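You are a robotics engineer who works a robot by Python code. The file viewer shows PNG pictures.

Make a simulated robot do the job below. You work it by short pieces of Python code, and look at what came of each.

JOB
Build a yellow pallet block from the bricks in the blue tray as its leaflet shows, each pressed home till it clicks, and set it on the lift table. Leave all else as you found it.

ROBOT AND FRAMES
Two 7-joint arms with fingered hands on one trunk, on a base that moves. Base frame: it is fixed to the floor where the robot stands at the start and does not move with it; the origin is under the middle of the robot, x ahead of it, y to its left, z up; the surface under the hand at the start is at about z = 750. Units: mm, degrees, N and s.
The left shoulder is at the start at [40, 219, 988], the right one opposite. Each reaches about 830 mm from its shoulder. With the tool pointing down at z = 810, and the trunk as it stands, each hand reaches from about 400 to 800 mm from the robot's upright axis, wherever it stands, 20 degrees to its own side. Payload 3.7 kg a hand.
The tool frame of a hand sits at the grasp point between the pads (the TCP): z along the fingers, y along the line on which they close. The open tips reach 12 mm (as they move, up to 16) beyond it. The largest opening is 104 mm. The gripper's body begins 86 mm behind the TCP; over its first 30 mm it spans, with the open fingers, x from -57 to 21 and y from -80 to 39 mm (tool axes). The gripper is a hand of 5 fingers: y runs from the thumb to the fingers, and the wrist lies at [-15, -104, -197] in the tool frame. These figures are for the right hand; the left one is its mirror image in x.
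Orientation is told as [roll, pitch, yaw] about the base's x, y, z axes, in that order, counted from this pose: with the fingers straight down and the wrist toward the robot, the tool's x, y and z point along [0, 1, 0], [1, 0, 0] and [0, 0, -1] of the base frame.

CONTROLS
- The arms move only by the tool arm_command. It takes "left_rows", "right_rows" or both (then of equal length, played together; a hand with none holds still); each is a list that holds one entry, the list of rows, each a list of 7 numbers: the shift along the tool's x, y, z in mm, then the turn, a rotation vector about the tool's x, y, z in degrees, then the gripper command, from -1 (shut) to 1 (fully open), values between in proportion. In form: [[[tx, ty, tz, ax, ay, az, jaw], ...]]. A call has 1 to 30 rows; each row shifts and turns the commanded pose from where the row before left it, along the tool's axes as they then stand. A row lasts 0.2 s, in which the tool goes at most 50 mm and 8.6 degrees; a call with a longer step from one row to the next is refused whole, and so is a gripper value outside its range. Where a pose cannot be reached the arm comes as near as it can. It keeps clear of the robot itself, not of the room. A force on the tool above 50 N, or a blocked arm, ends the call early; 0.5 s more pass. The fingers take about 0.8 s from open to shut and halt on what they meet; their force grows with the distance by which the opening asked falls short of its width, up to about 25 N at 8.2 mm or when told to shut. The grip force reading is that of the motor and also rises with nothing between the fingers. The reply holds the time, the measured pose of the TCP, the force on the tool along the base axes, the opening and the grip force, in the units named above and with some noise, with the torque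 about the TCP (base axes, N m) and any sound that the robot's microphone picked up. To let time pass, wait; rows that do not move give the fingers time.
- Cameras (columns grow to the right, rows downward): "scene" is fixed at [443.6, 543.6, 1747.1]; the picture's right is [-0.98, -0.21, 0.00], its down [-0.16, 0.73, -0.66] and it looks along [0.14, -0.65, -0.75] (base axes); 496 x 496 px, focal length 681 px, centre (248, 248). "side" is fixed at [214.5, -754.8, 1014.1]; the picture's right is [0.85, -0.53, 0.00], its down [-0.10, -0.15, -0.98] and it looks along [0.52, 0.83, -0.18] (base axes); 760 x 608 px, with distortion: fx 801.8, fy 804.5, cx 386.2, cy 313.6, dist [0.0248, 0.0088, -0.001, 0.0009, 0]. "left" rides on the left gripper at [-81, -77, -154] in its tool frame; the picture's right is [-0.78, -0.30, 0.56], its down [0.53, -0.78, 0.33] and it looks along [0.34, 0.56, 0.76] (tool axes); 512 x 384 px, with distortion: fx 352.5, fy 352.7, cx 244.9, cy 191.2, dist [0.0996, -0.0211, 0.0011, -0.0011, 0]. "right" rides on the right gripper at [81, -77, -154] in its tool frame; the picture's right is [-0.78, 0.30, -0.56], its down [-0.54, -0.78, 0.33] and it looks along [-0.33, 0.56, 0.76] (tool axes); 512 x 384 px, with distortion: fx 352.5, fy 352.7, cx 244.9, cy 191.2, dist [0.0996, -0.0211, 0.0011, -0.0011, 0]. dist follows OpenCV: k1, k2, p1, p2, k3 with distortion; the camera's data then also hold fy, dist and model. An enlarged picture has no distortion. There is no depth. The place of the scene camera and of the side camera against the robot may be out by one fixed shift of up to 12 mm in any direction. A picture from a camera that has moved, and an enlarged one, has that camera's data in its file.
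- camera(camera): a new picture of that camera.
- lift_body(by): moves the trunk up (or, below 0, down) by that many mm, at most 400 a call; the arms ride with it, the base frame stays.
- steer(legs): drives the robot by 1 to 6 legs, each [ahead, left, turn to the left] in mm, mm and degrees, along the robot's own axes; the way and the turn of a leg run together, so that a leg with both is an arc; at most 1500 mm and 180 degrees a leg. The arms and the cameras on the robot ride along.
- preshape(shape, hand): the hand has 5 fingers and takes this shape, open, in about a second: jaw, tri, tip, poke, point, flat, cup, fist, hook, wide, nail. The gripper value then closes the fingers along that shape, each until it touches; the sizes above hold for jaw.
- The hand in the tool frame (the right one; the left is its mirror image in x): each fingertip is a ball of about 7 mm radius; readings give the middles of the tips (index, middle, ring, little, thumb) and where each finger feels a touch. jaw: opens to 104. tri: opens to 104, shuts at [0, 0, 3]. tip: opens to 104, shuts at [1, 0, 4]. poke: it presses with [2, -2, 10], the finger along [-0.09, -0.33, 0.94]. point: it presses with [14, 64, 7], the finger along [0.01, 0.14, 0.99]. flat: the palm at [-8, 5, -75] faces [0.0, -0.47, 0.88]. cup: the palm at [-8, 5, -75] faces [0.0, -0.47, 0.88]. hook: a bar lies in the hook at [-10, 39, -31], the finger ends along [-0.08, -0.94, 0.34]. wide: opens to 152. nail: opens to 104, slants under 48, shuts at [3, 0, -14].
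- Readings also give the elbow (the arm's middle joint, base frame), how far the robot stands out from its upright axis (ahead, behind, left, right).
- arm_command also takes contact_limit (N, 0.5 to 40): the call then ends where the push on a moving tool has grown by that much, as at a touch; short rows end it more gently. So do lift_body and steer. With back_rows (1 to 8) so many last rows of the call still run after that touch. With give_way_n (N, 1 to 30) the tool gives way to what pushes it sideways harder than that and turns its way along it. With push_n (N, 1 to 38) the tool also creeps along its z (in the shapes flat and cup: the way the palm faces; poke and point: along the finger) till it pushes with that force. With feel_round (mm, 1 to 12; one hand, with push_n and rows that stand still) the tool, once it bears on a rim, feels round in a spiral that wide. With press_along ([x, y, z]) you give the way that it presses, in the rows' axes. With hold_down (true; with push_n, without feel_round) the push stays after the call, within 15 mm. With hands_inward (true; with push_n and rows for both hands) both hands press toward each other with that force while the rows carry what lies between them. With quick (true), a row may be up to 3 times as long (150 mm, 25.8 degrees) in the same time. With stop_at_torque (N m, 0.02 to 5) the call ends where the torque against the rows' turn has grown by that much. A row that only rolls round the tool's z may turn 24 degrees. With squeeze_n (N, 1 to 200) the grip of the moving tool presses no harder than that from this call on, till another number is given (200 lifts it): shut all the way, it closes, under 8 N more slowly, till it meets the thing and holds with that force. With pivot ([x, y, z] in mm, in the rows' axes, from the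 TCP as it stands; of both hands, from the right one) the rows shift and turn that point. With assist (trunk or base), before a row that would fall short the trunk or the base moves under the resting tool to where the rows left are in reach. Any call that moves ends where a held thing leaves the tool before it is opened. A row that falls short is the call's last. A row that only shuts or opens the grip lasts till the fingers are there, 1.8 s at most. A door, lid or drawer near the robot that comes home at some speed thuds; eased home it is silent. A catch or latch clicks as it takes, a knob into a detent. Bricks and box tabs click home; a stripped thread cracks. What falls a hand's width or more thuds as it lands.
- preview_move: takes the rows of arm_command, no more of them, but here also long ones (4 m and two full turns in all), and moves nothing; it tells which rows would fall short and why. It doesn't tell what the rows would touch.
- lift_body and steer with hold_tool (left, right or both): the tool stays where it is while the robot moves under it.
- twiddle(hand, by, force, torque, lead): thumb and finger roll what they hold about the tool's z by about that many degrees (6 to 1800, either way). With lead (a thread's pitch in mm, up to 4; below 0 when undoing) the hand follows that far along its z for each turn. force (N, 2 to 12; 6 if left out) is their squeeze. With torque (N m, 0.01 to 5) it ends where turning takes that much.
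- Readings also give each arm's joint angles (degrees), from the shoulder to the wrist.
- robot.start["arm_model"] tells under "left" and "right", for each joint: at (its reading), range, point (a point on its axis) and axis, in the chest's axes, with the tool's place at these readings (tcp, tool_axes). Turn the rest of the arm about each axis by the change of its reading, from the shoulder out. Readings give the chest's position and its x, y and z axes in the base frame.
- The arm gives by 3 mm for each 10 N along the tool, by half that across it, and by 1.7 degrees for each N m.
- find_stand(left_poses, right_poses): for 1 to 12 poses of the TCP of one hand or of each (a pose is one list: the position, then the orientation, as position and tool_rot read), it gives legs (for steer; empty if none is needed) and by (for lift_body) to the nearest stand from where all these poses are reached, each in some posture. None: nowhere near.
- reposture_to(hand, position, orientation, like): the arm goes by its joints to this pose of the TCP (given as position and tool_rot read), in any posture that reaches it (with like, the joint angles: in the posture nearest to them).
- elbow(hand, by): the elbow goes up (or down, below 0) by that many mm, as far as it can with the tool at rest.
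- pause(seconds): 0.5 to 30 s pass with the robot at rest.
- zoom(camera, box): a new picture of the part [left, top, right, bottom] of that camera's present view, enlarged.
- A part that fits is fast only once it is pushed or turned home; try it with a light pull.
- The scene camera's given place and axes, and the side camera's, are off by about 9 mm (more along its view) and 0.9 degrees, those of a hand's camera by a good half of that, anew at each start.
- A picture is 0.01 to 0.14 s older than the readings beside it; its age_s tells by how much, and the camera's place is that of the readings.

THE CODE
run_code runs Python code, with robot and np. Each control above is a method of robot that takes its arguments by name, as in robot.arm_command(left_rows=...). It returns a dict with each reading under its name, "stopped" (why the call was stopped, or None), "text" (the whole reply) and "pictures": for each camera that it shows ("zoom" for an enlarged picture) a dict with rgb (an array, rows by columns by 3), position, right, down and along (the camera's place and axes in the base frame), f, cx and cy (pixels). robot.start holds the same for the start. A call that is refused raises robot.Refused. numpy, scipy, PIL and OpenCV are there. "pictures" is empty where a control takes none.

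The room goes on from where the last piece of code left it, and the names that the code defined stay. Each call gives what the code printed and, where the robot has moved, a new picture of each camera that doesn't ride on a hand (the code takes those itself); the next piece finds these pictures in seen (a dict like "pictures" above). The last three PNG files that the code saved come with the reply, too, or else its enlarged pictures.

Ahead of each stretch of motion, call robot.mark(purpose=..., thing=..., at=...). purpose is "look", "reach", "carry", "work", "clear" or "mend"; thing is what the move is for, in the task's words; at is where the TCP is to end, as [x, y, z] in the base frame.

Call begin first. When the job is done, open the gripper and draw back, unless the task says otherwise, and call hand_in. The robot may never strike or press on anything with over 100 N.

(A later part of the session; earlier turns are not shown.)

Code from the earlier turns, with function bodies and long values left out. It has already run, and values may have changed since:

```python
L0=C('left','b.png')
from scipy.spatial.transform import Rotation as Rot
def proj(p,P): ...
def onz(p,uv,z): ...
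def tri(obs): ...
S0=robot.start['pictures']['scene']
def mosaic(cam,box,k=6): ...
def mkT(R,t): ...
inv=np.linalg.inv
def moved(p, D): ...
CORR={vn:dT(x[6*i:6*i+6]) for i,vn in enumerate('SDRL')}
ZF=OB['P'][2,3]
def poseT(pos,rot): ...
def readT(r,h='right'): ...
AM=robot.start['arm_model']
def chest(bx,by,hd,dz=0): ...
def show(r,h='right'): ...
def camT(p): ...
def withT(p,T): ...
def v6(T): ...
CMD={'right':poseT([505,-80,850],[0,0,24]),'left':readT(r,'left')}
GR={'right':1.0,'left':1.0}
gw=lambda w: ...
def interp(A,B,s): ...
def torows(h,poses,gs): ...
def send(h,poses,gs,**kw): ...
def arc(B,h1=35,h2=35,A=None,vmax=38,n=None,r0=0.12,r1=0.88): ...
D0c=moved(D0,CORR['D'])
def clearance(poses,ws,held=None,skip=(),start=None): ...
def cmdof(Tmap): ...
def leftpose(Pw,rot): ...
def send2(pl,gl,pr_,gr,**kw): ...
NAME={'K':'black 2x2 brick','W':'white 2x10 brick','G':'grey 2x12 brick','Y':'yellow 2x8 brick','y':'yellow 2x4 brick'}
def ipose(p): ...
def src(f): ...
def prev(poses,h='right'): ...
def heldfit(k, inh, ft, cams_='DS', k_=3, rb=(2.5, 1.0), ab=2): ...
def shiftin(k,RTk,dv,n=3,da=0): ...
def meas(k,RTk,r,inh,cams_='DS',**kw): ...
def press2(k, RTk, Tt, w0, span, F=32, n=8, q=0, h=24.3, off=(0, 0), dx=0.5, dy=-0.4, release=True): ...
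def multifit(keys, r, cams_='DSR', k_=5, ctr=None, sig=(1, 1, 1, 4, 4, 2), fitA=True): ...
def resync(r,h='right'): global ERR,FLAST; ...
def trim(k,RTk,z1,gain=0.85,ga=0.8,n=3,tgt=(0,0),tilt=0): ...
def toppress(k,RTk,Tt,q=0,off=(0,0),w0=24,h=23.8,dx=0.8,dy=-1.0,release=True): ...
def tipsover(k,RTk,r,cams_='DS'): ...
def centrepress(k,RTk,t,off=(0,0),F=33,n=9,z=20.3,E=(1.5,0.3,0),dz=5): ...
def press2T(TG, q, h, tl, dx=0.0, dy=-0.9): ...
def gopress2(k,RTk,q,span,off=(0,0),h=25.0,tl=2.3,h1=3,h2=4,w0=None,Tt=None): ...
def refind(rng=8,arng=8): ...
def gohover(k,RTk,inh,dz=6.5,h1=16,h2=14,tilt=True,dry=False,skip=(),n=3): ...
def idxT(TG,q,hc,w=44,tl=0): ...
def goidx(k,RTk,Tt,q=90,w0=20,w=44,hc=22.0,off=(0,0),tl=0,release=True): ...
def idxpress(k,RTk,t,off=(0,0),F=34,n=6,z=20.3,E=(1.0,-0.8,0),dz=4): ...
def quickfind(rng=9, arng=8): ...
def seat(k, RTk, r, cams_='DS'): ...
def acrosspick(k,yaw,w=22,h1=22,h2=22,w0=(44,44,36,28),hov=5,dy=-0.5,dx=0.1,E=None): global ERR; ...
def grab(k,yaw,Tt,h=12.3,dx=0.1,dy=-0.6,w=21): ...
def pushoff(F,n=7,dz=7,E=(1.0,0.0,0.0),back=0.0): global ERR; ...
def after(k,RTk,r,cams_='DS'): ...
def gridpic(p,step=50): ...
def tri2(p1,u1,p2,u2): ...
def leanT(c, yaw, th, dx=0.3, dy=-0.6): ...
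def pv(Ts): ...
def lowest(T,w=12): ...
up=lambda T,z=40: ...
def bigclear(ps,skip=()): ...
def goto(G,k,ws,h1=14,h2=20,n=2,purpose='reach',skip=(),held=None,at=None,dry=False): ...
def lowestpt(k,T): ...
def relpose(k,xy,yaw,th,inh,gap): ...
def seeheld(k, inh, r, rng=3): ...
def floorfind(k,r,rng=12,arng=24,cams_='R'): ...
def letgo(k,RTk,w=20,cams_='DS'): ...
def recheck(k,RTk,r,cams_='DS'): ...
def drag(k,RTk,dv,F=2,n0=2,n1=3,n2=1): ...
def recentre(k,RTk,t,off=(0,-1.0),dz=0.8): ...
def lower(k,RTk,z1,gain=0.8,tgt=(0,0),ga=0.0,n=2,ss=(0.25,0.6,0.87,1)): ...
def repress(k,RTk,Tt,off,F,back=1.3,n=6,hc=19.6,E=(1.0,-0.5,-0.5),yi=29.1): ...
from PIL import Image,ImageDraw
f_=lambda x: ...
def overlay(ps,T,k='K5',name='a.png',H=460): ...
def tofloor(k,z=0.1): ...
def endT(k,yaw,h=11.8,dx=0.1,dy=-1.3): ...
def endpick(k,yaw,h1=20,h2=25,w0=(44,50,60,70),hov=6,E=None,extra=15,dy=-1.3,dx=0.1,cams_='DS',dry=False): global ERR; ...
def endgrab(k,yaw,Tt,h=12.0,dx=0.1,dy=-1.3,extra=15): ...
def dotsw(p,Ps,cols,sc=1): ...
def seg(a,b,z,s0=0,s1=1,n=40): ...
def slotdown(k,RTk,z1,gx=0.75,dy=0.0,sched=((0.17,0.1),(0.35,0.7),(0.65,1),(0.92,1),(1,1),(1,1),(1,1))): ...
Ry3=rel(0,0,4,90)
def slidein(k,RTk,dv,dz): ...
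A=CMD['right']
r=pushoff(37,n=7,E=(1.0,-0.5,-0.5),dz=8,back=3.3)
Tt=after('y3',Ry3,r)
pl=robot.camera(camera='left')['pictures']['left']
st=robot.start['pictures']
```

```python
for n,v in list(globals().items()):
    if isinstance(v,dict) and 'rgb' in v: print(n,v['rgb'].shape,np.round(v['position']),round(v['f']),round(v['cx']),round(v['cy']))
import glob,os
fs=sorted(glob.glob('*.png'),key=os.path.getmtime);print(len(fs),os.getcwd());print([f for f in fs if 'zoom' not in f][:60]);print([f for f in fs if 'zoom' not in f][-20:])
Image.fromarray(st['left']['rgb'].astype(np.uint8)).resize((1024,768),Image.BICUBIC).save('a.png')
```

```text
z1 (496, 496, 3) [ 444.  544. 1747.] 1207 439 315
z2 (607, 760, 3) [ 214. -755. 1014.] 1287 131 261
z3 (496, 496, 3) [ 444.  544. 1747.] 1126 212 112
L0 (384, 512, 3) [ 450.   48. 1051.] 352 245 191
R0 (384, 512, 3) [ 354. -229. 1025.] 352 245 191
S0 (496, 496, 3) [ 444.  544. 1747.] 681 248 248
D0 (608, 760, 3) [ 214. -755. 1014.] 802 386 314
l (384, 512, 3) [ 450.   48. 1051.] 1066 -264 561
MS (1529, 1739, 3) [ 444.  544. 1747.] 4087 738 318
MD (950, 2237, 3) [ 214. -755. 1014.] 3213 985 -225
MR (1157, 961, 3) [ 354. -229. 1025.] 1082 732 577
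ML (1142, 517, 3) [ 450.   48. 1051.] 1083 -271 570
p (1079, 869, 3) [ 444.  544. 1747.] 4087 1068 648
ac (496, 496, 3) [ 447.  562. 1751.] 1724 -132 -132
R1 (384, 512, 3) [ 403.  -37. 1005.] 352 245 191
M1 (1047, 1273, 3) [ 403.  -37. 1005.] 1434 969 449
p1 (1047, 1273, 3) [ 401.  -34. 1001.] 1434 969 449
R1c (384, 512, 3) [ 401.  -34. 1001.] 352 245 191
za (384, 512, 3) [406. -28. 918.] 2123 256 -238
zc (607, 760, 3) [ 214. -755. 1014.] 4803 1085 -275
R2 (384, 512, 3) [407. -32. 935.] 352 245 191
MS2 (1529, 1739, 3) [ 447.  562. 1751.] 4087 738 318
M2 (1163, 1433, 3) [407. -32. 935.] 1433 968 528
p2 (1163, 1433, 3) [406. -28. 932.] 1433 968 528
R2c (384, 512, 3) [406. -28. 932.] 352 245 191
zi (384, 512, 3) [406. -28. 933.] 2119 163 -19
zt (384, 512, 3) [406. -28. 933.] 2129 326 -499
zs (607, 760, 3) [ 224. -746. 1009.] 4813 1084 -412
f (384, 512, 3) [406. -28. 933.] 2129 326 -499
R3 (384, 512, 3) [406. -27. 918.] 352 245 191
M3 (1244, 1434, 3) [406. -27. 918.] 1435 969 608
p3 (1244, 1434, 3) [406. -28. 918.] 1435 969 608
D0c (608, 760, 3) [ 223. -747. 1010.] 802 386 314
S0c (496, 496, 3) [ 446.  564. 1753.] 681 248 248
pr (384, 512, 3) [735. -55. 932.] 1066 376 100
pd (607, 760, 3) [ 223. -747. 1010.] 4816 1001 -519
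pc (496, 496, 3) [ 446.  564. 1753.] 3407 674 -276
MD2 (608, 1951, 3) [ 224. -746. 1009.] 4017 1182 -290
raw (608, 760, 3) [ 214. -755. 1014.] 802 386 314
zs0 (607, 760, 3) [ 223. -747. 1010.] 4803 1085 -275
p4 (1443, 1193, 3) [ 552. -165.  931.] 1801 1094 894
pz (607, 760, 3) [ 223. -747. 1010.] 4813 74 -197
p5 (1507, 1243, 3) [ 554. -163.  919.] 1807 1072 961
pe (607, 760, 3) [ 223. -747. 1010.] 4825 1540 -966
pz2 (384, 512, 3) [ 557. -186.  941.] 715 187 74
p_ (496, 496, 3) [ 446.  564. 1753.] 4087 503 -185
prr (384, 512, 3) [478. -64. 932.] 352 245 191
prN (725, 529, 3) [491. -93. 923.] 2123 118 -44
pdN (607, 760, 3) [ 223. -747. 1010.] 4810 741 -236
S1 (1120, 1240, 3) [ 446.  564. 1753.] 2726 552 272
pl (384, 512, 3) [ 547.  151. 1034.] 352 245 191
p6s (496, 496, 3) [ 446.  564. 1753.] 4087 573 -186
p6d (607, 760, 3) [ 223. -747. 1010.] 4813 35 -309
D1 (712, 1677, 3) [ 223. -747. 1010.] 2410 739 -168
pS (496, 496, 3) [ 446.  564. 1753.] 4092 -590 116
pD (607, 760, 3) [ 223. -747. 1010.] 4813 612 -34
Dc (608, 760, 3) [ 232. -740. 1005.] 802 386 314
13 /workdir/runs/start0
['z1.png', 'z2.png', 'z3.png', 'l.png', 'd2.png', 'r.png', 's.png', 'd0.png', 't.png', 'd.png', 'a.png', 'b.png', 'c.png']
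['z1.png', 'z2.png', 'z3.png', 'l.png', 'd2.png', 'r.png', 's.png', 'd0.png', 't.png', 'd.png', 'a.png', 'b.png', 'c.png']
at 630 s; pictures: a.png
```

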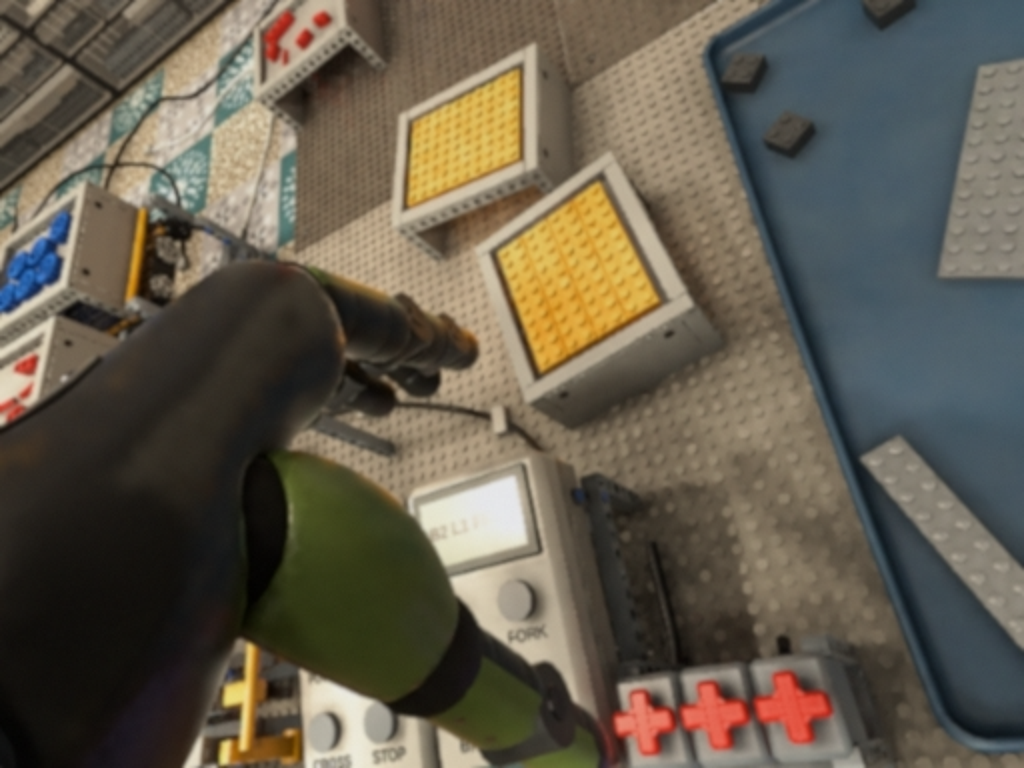

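```python
Grest=poseT([325,-320,880],[0,0,5])
ps=arc(cmdof(Grest),h1=50,h2=0)
print(len(ps),clearance(ps,[44]*len(ps)))
print(robot.preview_move(right_rows=[torows('right',ps,[GR['right']]*len(ps))])['text'].split('\n')[0])
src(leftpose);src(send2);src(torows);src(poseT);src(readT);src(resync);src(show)
print(v6(CMD['left']),GR)
for yw in (57,-33,-123):
    print(yw,robot.find_stand(left_poses=[[625,-34,780,0,0,yw],[625,-34,900,0,0,yw]])['text'][:300])
```

```text
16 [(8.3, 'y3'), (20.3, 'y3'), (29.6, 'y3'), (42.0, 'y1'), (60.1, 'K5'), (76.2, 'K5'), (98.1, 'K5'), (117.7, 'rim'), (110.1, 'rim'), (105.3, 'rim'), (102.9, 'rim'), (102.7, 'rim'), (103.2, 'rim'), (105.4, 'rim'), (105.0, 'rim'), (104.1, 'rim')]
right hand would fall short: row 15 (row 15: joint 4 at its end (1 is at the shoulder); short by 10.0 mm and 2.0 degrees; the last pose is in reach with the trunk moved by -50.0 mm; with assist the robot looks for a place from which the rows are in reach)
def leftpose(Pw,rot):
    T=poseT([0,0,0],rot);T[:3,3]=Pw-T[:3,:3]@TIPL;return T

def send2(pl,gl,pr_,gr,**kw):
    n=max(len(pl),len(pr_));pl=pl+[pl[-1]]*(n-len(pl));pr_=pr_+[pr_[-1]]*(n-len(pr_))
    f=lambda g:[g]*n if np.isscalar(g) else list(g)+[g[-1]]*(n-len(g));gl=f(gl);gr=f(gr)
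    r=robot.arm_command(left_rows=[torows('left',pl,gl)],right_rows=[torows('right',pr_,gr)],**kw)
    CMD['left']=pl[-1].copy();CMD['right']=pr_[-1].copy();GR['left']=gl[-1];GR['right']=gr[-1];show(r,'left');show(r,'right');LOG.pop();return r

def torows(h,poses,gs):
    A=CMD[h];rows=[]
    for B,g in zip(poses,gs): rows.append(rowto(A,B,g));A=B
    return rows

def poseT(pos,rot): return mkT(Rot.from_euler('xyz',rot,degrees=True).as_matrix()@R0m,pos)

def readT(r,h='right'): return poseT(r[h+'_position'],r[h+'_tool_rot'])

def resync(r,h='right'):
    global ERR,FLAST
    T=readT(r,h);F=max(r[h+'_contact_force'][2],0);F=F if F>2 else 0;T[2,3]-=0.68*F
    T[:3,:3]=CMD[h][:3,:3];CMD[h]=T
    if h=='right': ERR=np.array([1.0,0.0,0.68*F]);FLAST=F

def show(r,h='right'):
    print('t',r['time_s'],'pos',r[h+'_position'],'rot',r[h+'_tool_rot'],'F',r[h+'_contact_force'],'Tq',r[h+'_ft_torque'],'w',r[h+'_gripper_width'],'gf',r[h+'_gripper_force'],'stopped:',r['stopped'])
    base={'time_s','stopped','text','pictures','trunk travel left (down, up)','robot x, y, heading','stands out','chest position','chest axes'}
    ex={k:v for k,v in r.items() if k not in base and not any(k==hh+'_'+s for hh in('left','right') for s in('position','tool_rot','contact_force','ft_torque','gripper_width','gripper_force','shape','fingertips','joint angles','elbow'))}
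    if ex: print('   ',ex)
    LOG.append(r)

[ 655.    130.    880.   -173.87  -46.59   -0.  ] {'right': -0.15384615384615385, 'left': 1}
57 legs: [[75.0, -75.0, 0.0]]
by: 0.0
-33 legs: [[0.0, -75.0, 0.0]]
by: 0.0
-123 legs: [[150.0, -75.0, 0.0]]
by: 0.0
at 630 s; pictures: scene, side
```

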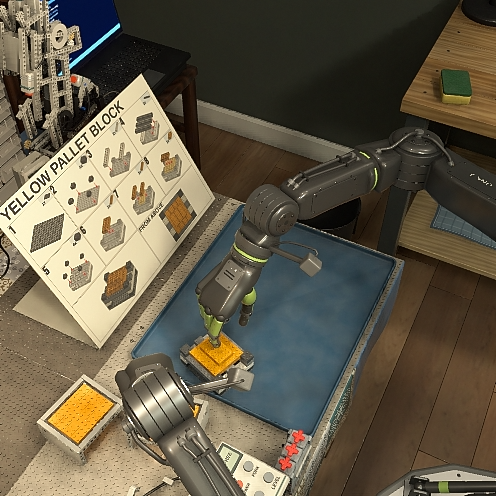

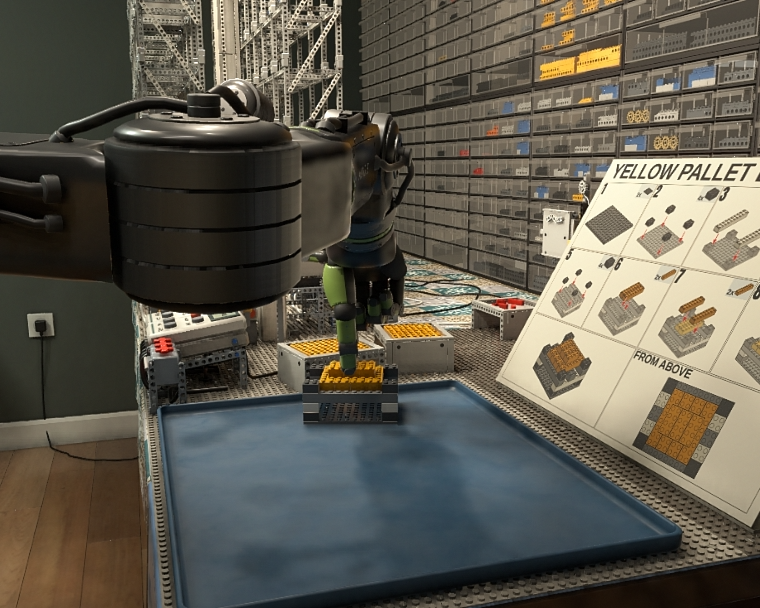

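```python
XL=inv(st['left'] and poseT(robot.start['left_position'],robot.start['left_tool_rot']))@camT(st['left']);print(XL.round(2))
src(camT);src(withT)
TP=np.array([[x,y,z] for x in (600,720,860) for y in (330,520,720) for z in (780,900)],float);TP[:,0]+=0.25*(TP[:,1]-520)
def viewscore(T):
    uv=proj(withT(L0,T@XL),TP);ins=(uv[:,0]>5)&(uv[:,0]<507)&(uv[:,1]>5)&(uv[:,1]<380)&~((uv[:,0]<260)&(uv[:,1]>125))
    return ins.mean(),uv.mean(0).round()
res=[]
for pos in ([420,400,1000],[480,380,1000],[450,330,1020],[520,330,1020]):
    for yw in (20,35,50,65):
        for pt in (0,15,30):
            for rl in (-15,0,15):
                T=poseT(pos,[0,0,yw])@mkT(Rot.from_rotvec(np.radians([-pt,rl,0])).as_matrix(),[0,0,0]);s,c=viewscore(T);res.append((s-0.002*(pt+abs(rl))-0.001*yw,s,pos,yw,pt,rl,c,T))
res.sort(key=lambda x:-x[0])
for x in res[:10]:
    T=x[-1];A=CMD['left'];ps=[interp(A,T,s) for s in np.linspace(0.1,1,10)]
    print(x[1:7],T[:3,2].round(2),robot.preview_move(left_rows=[torows('left',ps,[1]*10)])['text'].split('\n')[0][:120])
```

```text
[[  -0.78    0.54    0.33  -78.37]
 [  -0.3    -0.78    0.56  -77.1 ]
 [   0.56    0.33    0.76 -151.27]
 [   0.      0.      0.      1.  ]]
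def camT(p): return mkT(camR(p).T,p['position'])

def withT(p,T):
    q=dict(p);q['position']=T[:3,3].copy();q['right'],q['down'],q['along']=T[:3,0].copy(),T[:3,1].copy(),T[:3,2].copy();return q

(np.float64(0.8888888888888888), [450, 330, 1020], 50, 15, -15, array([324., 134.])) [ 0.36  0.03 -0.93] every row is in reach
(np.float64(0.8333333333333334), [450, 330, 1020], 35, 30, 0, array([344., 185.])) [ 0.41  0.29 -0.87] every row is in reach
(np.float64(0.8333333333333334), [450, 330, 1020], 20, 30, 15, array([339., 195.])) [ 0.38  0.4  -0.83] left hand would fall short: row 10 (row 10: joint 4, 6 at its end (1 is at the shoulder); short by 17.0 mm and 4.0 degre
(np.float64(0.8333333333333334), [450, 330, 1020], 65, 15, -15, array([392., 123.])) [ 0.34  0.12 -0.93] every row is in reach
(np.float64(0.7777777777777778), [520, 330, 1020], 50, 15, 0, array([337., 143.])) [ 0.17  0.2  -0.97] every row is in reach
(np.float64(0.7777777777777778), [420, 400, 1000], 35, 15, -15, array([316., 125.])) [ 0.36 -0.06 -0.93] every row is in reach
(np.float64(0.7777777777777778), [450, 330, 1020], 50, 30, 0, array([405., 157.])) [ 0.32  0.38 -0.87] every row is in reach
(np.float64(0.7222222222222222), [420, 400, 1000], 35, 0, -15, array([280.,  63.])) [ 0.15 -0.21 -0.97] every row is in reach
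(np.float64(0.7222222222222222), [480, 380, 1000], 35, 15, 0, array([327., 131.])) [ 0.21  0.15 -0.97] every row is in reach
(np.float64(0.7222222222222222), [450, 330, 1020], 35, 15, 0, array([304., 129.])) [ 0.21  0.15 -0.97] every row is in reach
at 630 s; pictures: scene, side
```

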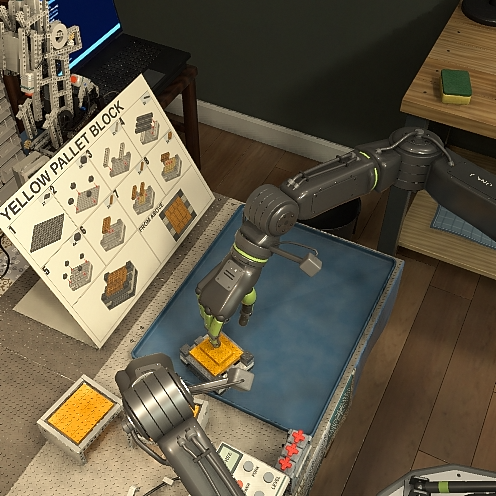

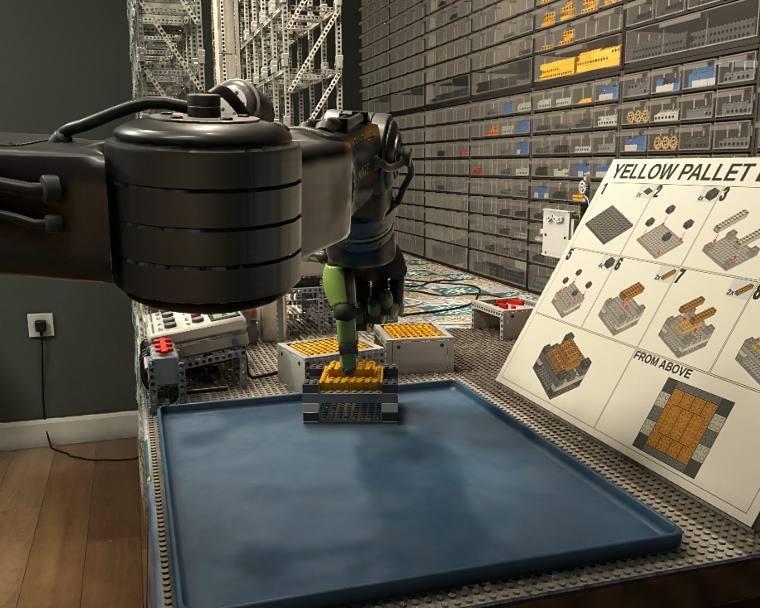

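```python
T=res[1][-1];ps=arc(T,h1=40,h2=0,A=CMD['left'])
print(len(ps),robot.preview_move(left_rows=[torows('left',ps,[1]*len(ps))])['text'].split('\n')[0])
robot.mark(purpose='look',thing='lift table',at=T[:3,3].tolist())
rl=send('left',ps+[T],1);print(rl['left_elbow'])
PL1=robot.camera(camera='left')['pictures']['left']
Image.fromarray(PL1['rgb'].astype(np.uint8)).resize((1280,960),Image.BICUBIC).save('a.png')
```

```text
18 every row is in reach
t 634.6 pos [450.1, 324.5, 1020.2] rot [0.8, -30.5, 34.4] F [0.1, -0.3, 0.5] Tq [0.04, -0.01, 0.02] w 0.1 gf 0.0 stopped: None
    {"left joints allow a turn about the tool's z of": [0.0, -70.0]}
[239.2, 520.3, 1142.6]
at 635 s; pictures: scene, side, a.png
```

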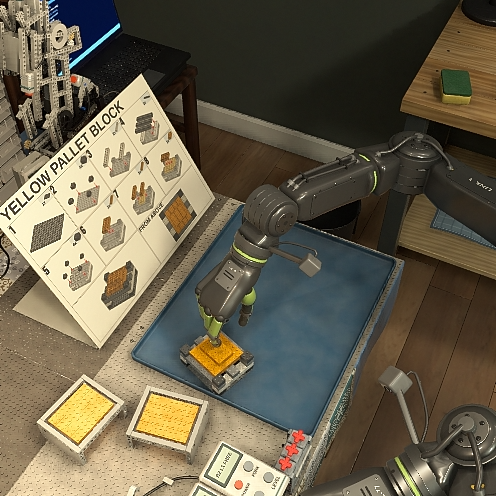

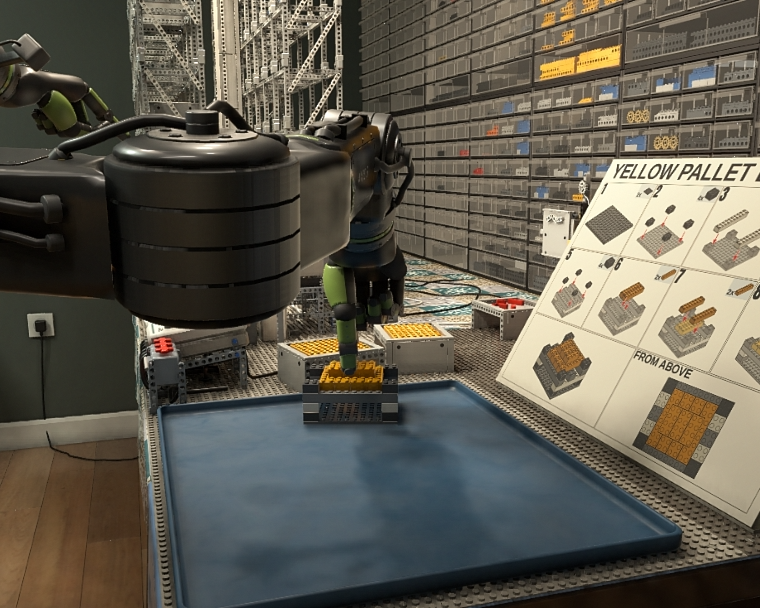

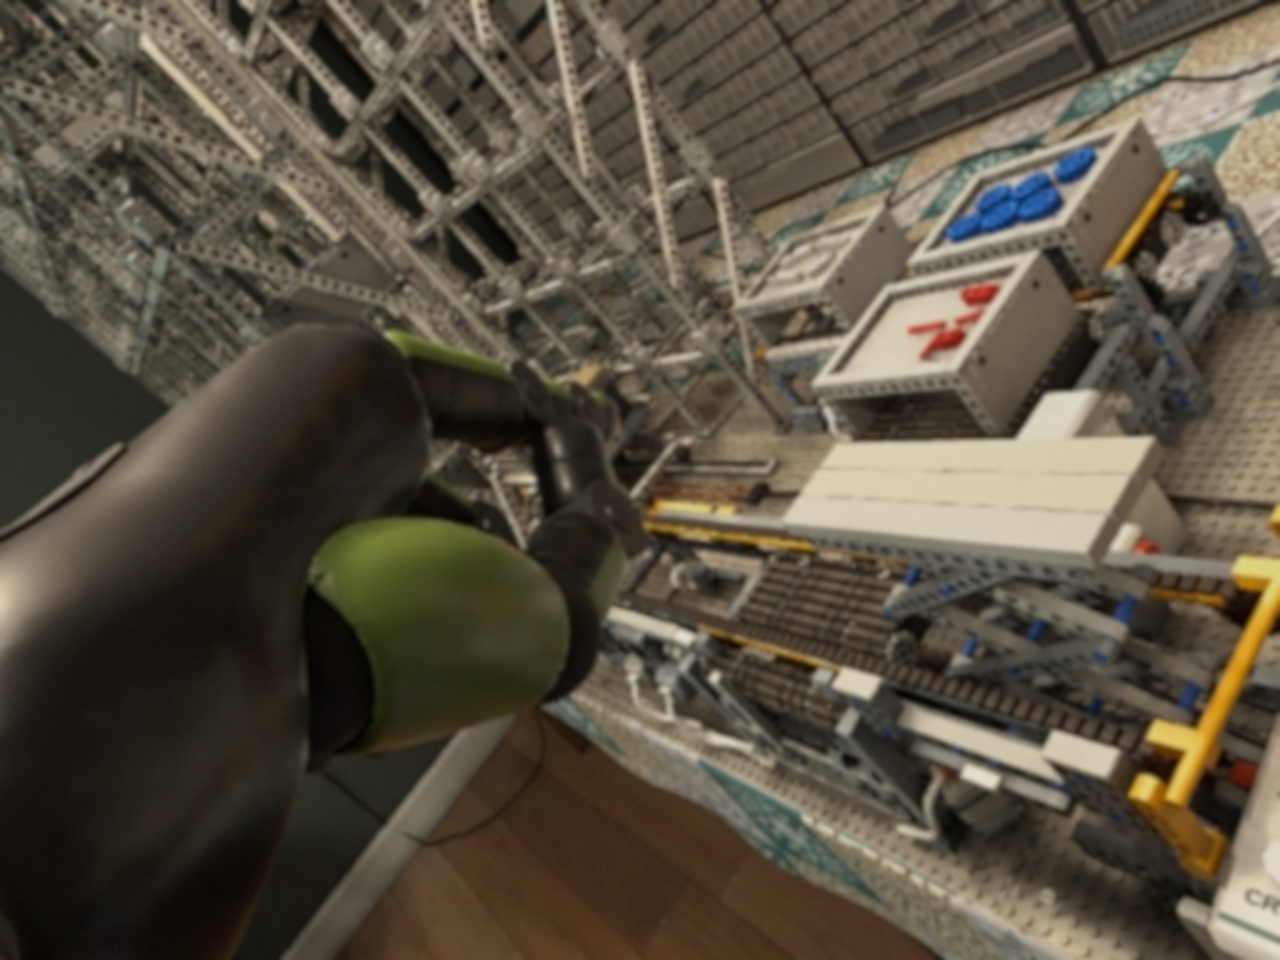

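```python
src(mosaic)
ZL1=mosaic('left',[285,130,512,360],5);Image.fromarray(ZL1['rgb'].astype(np.uint8)).save('a.png');print(ZL1['rgb'].shape,ZL1['position'],ZL1['f'])
```

```text
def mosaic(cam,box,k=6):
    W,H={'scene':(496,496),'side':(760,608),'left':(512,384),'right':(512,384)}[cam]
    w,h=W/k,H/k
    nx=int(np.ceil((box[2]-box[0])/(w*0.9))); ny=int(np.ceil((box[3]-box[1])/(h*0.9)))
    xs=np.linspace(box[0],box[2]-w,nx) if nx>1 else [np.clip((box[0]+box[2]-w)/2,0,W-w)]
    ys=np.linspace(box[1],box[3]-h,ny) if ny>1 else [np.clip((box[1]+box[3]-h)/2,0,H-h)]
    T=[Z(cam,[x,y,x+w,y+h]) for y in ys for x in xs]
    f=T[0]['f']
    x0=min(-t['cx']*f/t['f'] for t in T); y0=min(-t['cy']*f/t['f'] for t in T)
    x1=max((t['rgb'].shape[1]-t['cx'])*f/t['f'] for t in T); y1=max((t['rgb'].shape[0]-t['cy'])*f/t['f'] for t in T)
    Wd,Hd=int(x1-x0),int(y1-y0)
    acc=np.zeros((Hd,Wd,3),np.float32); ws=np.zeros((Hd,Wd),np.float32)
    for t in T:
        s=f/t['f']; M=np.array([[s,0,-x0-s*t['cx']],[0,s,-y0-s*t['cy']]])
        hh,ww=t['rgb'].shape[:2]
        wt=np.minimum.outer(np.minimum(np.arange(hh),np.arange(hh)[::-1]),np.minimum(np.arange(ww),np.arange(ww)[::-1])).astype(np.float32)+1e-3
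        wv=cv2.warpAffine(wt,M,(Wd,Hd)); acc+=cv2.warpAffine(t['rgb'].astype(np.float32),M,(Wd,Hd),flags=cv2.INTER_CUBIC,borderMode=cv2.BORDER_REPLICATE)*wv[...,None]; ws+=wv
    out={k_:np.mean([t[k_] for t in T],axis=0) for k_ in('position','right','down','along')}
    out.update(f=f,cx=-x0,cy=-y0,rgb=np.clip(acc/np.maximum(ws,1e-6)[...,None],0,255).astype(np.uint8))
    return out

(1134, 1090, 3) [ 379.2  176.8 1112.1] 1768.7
at 635 s; pictures: a.png
```

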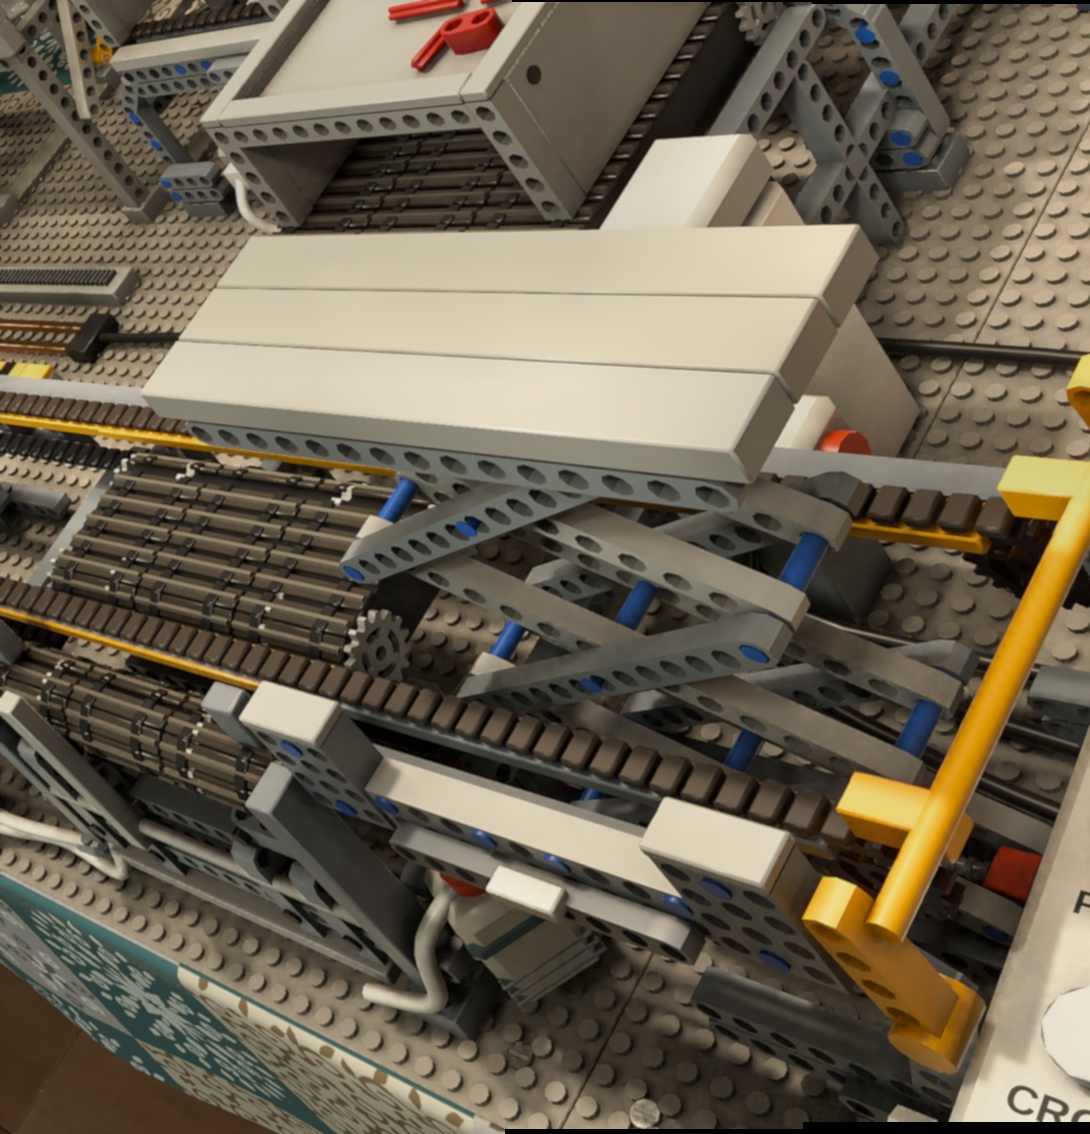

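```python
def crop(p,box,s,name):
    im=Image.fromarray((255*(p['rgb']/255.)**0.8).astype(np.uint8)).crop(box);im=im.resize((int(im.width*s),int(im.height*s)),Image.BICUBIC);d=ImageDraw.Draw(im)
    for x in range((box[0]//50+1)*50,box[2],50): d.line([((x-box[0])*s,0),((x-box[0])*s,8)],fill='red');d.text(((x-box[0])*s+2,8),str(x),fill='red')
    for y in range((box[1]//50+1)*50,box[3],50): d.line([(0,(y-box[1])*s),(8,(y-box[1])*s)],fill='red');d.text((10,(y-box[1])*s-5),str(y),fill='red')
    im.save(name)
crop(ZL1,(120,200,900,540),2,'a.png')
H=np.array([(200,432),(715,497)],float);Cn=np.array([(250,237),(862,226),(732,450),(143,396)],float)
for z in (860,870,880,890,900,910):
    h=onz(ZL1,H,z-10);c=onz(ZL1,Cn,z);print(z,np.linalg.norm(h[1]-h[0]).round(1),c[:,:2].mean(0).round(),[np.linalg.norm(c[i]-c[(i+1)%4]).round(1) for i in range(4)],np.degrees(np.arctan2(*(c[3]-c[2])[1::-1])).round(1))
```

```text
860 146.0 [661. 406.] [np.float64(171.9), np.float64(58.1), np.float64(168.7), np.float64(59.5)] 76.2
870 140.4 [650. 396.] [np.float64(165.1), np.float64(55.8), np.float64(162.1), np.float64(57.2)] 76.2
880 134.8 [639. 387.] [np.float64(158.3), np.float64(53.5), np.float64(155.4), np.float64(54.8)] 76.2
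890 129.3 [627. 378.] [np.float64(151.5), np.float64(51.2), np.float64(148.7), np.float64(52.4)] 76.2
900 123.7 [616. 369.] [np.float64(144.7), np.float64(48.9), np.float64(142.0), np.float64(50.1)] 76.2
910 118.1 [605. 360.] [np.float64(137.8), np.float64(46.6), np.float64(135.3), np.float64(47.7)] 76.2
at 635 s; pictures: a.png
```

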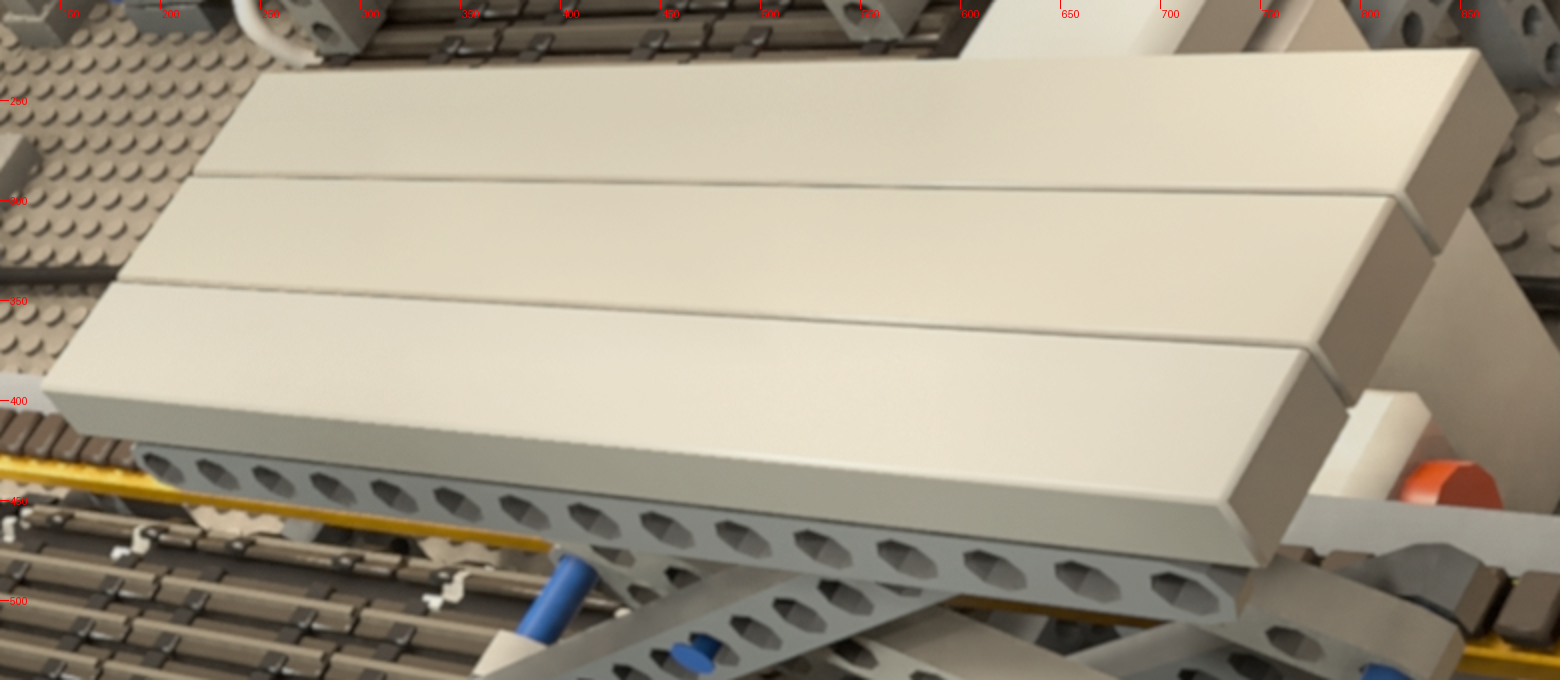

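```python
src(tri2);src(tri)
print(tri2(ZL1,(732,450),D0c,(188,233)),tri2(ZL1,(862,226),D0c,(216,232)),tri2(ZL1,(143,396),D0c,(177,227)))
for z in (880,890,900,910,920):
    c=onz(ZL1,Cn,z);print(z,proj(D0c,c).round(1).tolist())
# table-level check of the left camera: stud pitch on the base plates
crop(ZL1,(850,0,1090,460),3,'a.png')
```

```text
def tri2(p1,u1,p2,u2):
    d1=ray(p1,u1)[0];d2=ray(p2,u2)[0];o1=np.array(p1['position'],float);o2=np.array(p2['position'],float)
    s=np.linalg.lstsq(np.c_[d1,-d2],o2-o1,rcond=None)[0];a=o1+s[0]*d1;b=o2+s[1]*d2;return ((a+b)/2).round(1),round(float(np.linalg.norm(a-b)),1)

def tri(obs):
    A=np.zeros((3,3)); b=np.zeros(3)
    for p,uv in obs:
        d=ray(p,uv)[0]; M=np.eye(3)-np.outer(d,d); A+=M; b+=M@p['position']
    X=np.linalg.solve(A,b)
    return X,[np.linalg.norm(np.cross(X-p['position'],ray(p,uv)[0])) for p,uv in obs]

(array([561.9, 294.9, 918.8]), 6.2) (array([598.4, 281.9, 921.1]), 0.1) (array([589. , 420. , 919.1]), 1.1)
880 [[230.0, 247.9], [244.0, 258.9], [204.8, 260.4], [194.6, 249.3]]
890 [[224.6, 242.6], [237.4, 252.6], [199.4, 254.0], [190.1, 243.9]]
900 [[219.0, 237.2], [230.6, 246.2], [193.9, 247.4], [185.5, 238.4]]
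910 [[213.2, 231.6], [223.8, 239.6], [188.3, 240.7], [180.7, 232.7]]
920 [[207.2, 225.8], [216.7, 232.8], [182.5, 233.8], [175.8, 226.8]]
at 635 s; pictures: a.png
```

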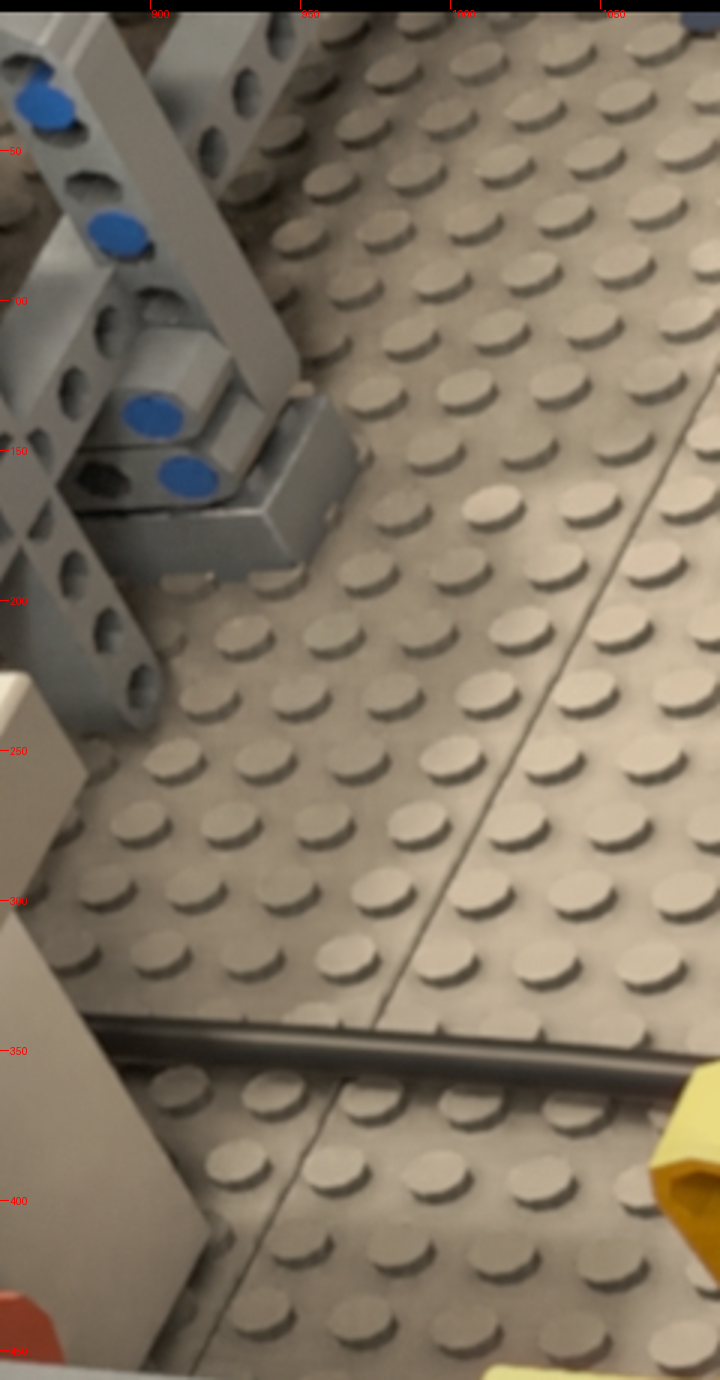

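```python
pS=moved(mosaic('scene',[110,320,320,496],5),CORR['S']);gp=pS['rgb'].copy();crop(pS,(0,0,gp.shape[1],gp.shape[0]),1,'a.png')
print(rl['stands out'],rl['robot x, y, heading'],rl['trunk travel left (down, up)'],rl['chest position'])
LT=np.array([594,351,920.])
for yw in (76.2,-13.8):
    print(yw,robot.find_stand(right_poses=[[594,351,948,0,0,yw],[594,351,1000,0,0,yw]])['text'].replace('\n',' '))
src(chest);print(rl['right_joint angles'],rl['left_joint angles'],AM['right']['range'])
```

```text
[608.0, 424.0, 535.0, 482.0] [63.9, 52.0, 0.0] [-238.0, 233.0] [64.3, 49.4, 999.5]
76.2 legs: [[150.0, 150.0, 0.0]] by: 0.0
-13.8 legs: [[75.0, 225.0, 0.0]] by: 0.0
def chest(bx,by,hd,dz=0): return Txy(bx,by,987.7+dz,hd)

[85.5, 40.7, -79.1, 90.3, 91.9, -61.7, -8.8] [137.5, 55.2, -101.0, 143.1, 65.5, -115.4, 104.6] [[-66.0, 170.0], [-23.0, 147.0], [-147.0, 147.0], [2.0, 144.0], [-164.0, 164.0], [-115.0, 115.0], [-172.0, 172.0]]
at 635 s; pictures: scene, side, a.png
```

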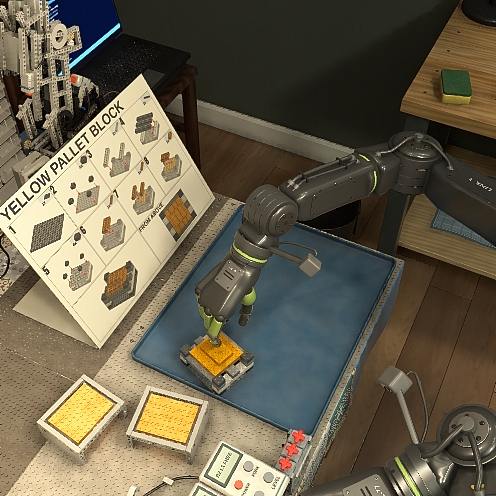

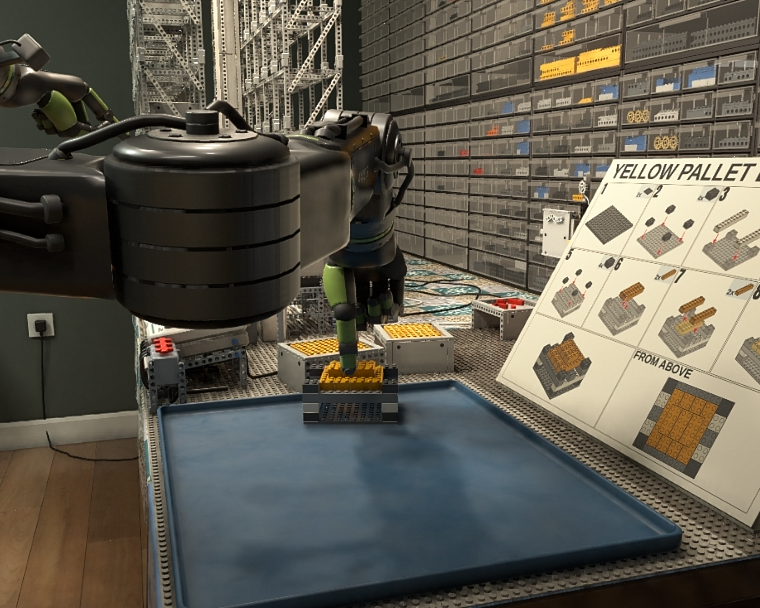

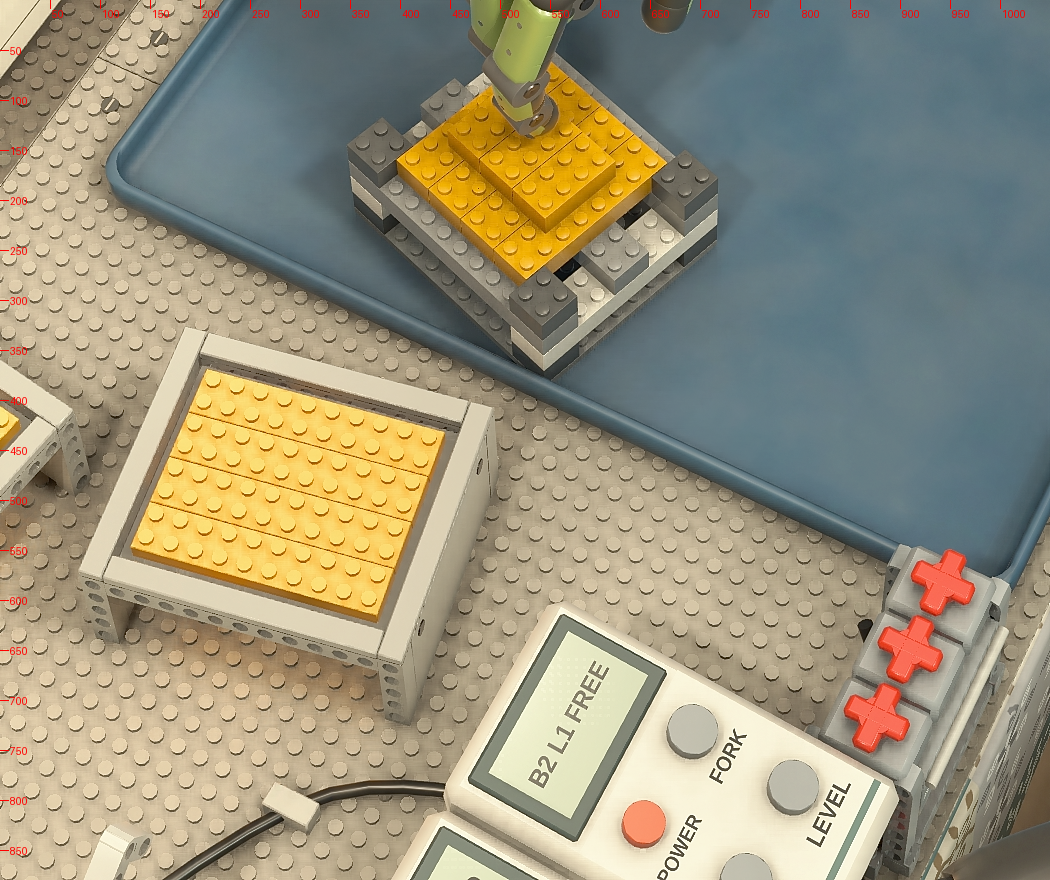

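```python
print(robot.start['text'][:2500])
print([k for k in robot.start])
print(onz(pS,np.array([(187,328),(494,406),(410,660),(80,570)],float),ZF+50).round())
crop(S0,(330,400,496,496),6,'a.png')
pr=robot.camera(camera='right')['pictures']['right'];Image.fromarray(pr['rgb'].astype(np.uint8)).resize((1024,768),Image.BICUBIC).save('b.png')
```

```text
time_s: 0.0
left_position: [526.7, 126.6, 899.9]
left_tool_rot: [0.0, 0.1, 0.1]
left_contact_force: [0.4, 0.0, -0.8]
left_ft_torque: [-0.01, -0.01, -0.02]
left_gripper_width: 103.5
left_gripper_force: 0.0
left_shape: jaw
left_fingertips: [[-5.6, 57.8, 2.7], [11.0, 59.2, 3.5], [28.7, 60.4, -0.1], [42.6, 56.7, -18.9], [-0.5, -59.1, 1.8]]
left_joint angles: [71.7, 26.1, -43.5, 104.9, 44.3, -110.5, 49.3]
left_elbow: [317.6, 346.9, 913.1]
right_position: [430.5, -310.6, 868.2]
right_tool_rot: [0.1, 0.1, 0.1]
right_contact_force: [0.0, 0.2, -0.8]
right_ft_torque: [0.01, 0.0, -0.02]
right_gripper_width: 103.5
right_gripper_force: 0.0
right_shape: jaw
right_fingertips: [[5.8, 59.0, 3.7], [-11.1, 58.3, 4.6], [-28.0, 59.9, -0.3], [-42.3, 56.9, -19.1], [-0.1, -58.9, 3.3]]
right_joint angles: [-10.7, 126.4, 9.3, 125.8, 85.4, -41.0, 56.8]
right_elbow: [94.5, -474.9, 1173.7]
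trunk travel left (down, up): [-225.0, 246.0]
robot x, y, heading: [-2.0, 2.0, -0.0]
stands out: [603.0, 428.0, 420.0, 553.0]
chest position: [0.1, -0.7, 987.7]
chest axes: [[1.0, 0.0, -0.0011], [0.0, 1.0, 0.0009], [0.0011, -0.0009, 1.0]]
['stopped', 'text', 'time_s', 'left_position', 'left_tool_rot', 'left_contact_force', 'left_ft_torque', 'left_gripper_width', 'left_gripper_force', 'left_shape', 'left_fingertips', 'left_joint angles', 'left_elbow', 'right_position', 'right_tool_rot', 'right_contact_force', 'right_ft_torque', 'right_gripper_width', 'right_gripper_force', 'right_shape', 'right_fingertips', 'right_joint angles', 'right_elbow', 'trunk travel left (down, up)', 'robot x, y, heading', 'stands out', 'chest position', 'chest axes', 'pictures', 'arm_model']
[[715.  56. 801.]
 [613.  61. 801.]
 [616. 148. 801.]
 [721. 142. 801.]]
at 635 s; pictures: a.png, b.png
```

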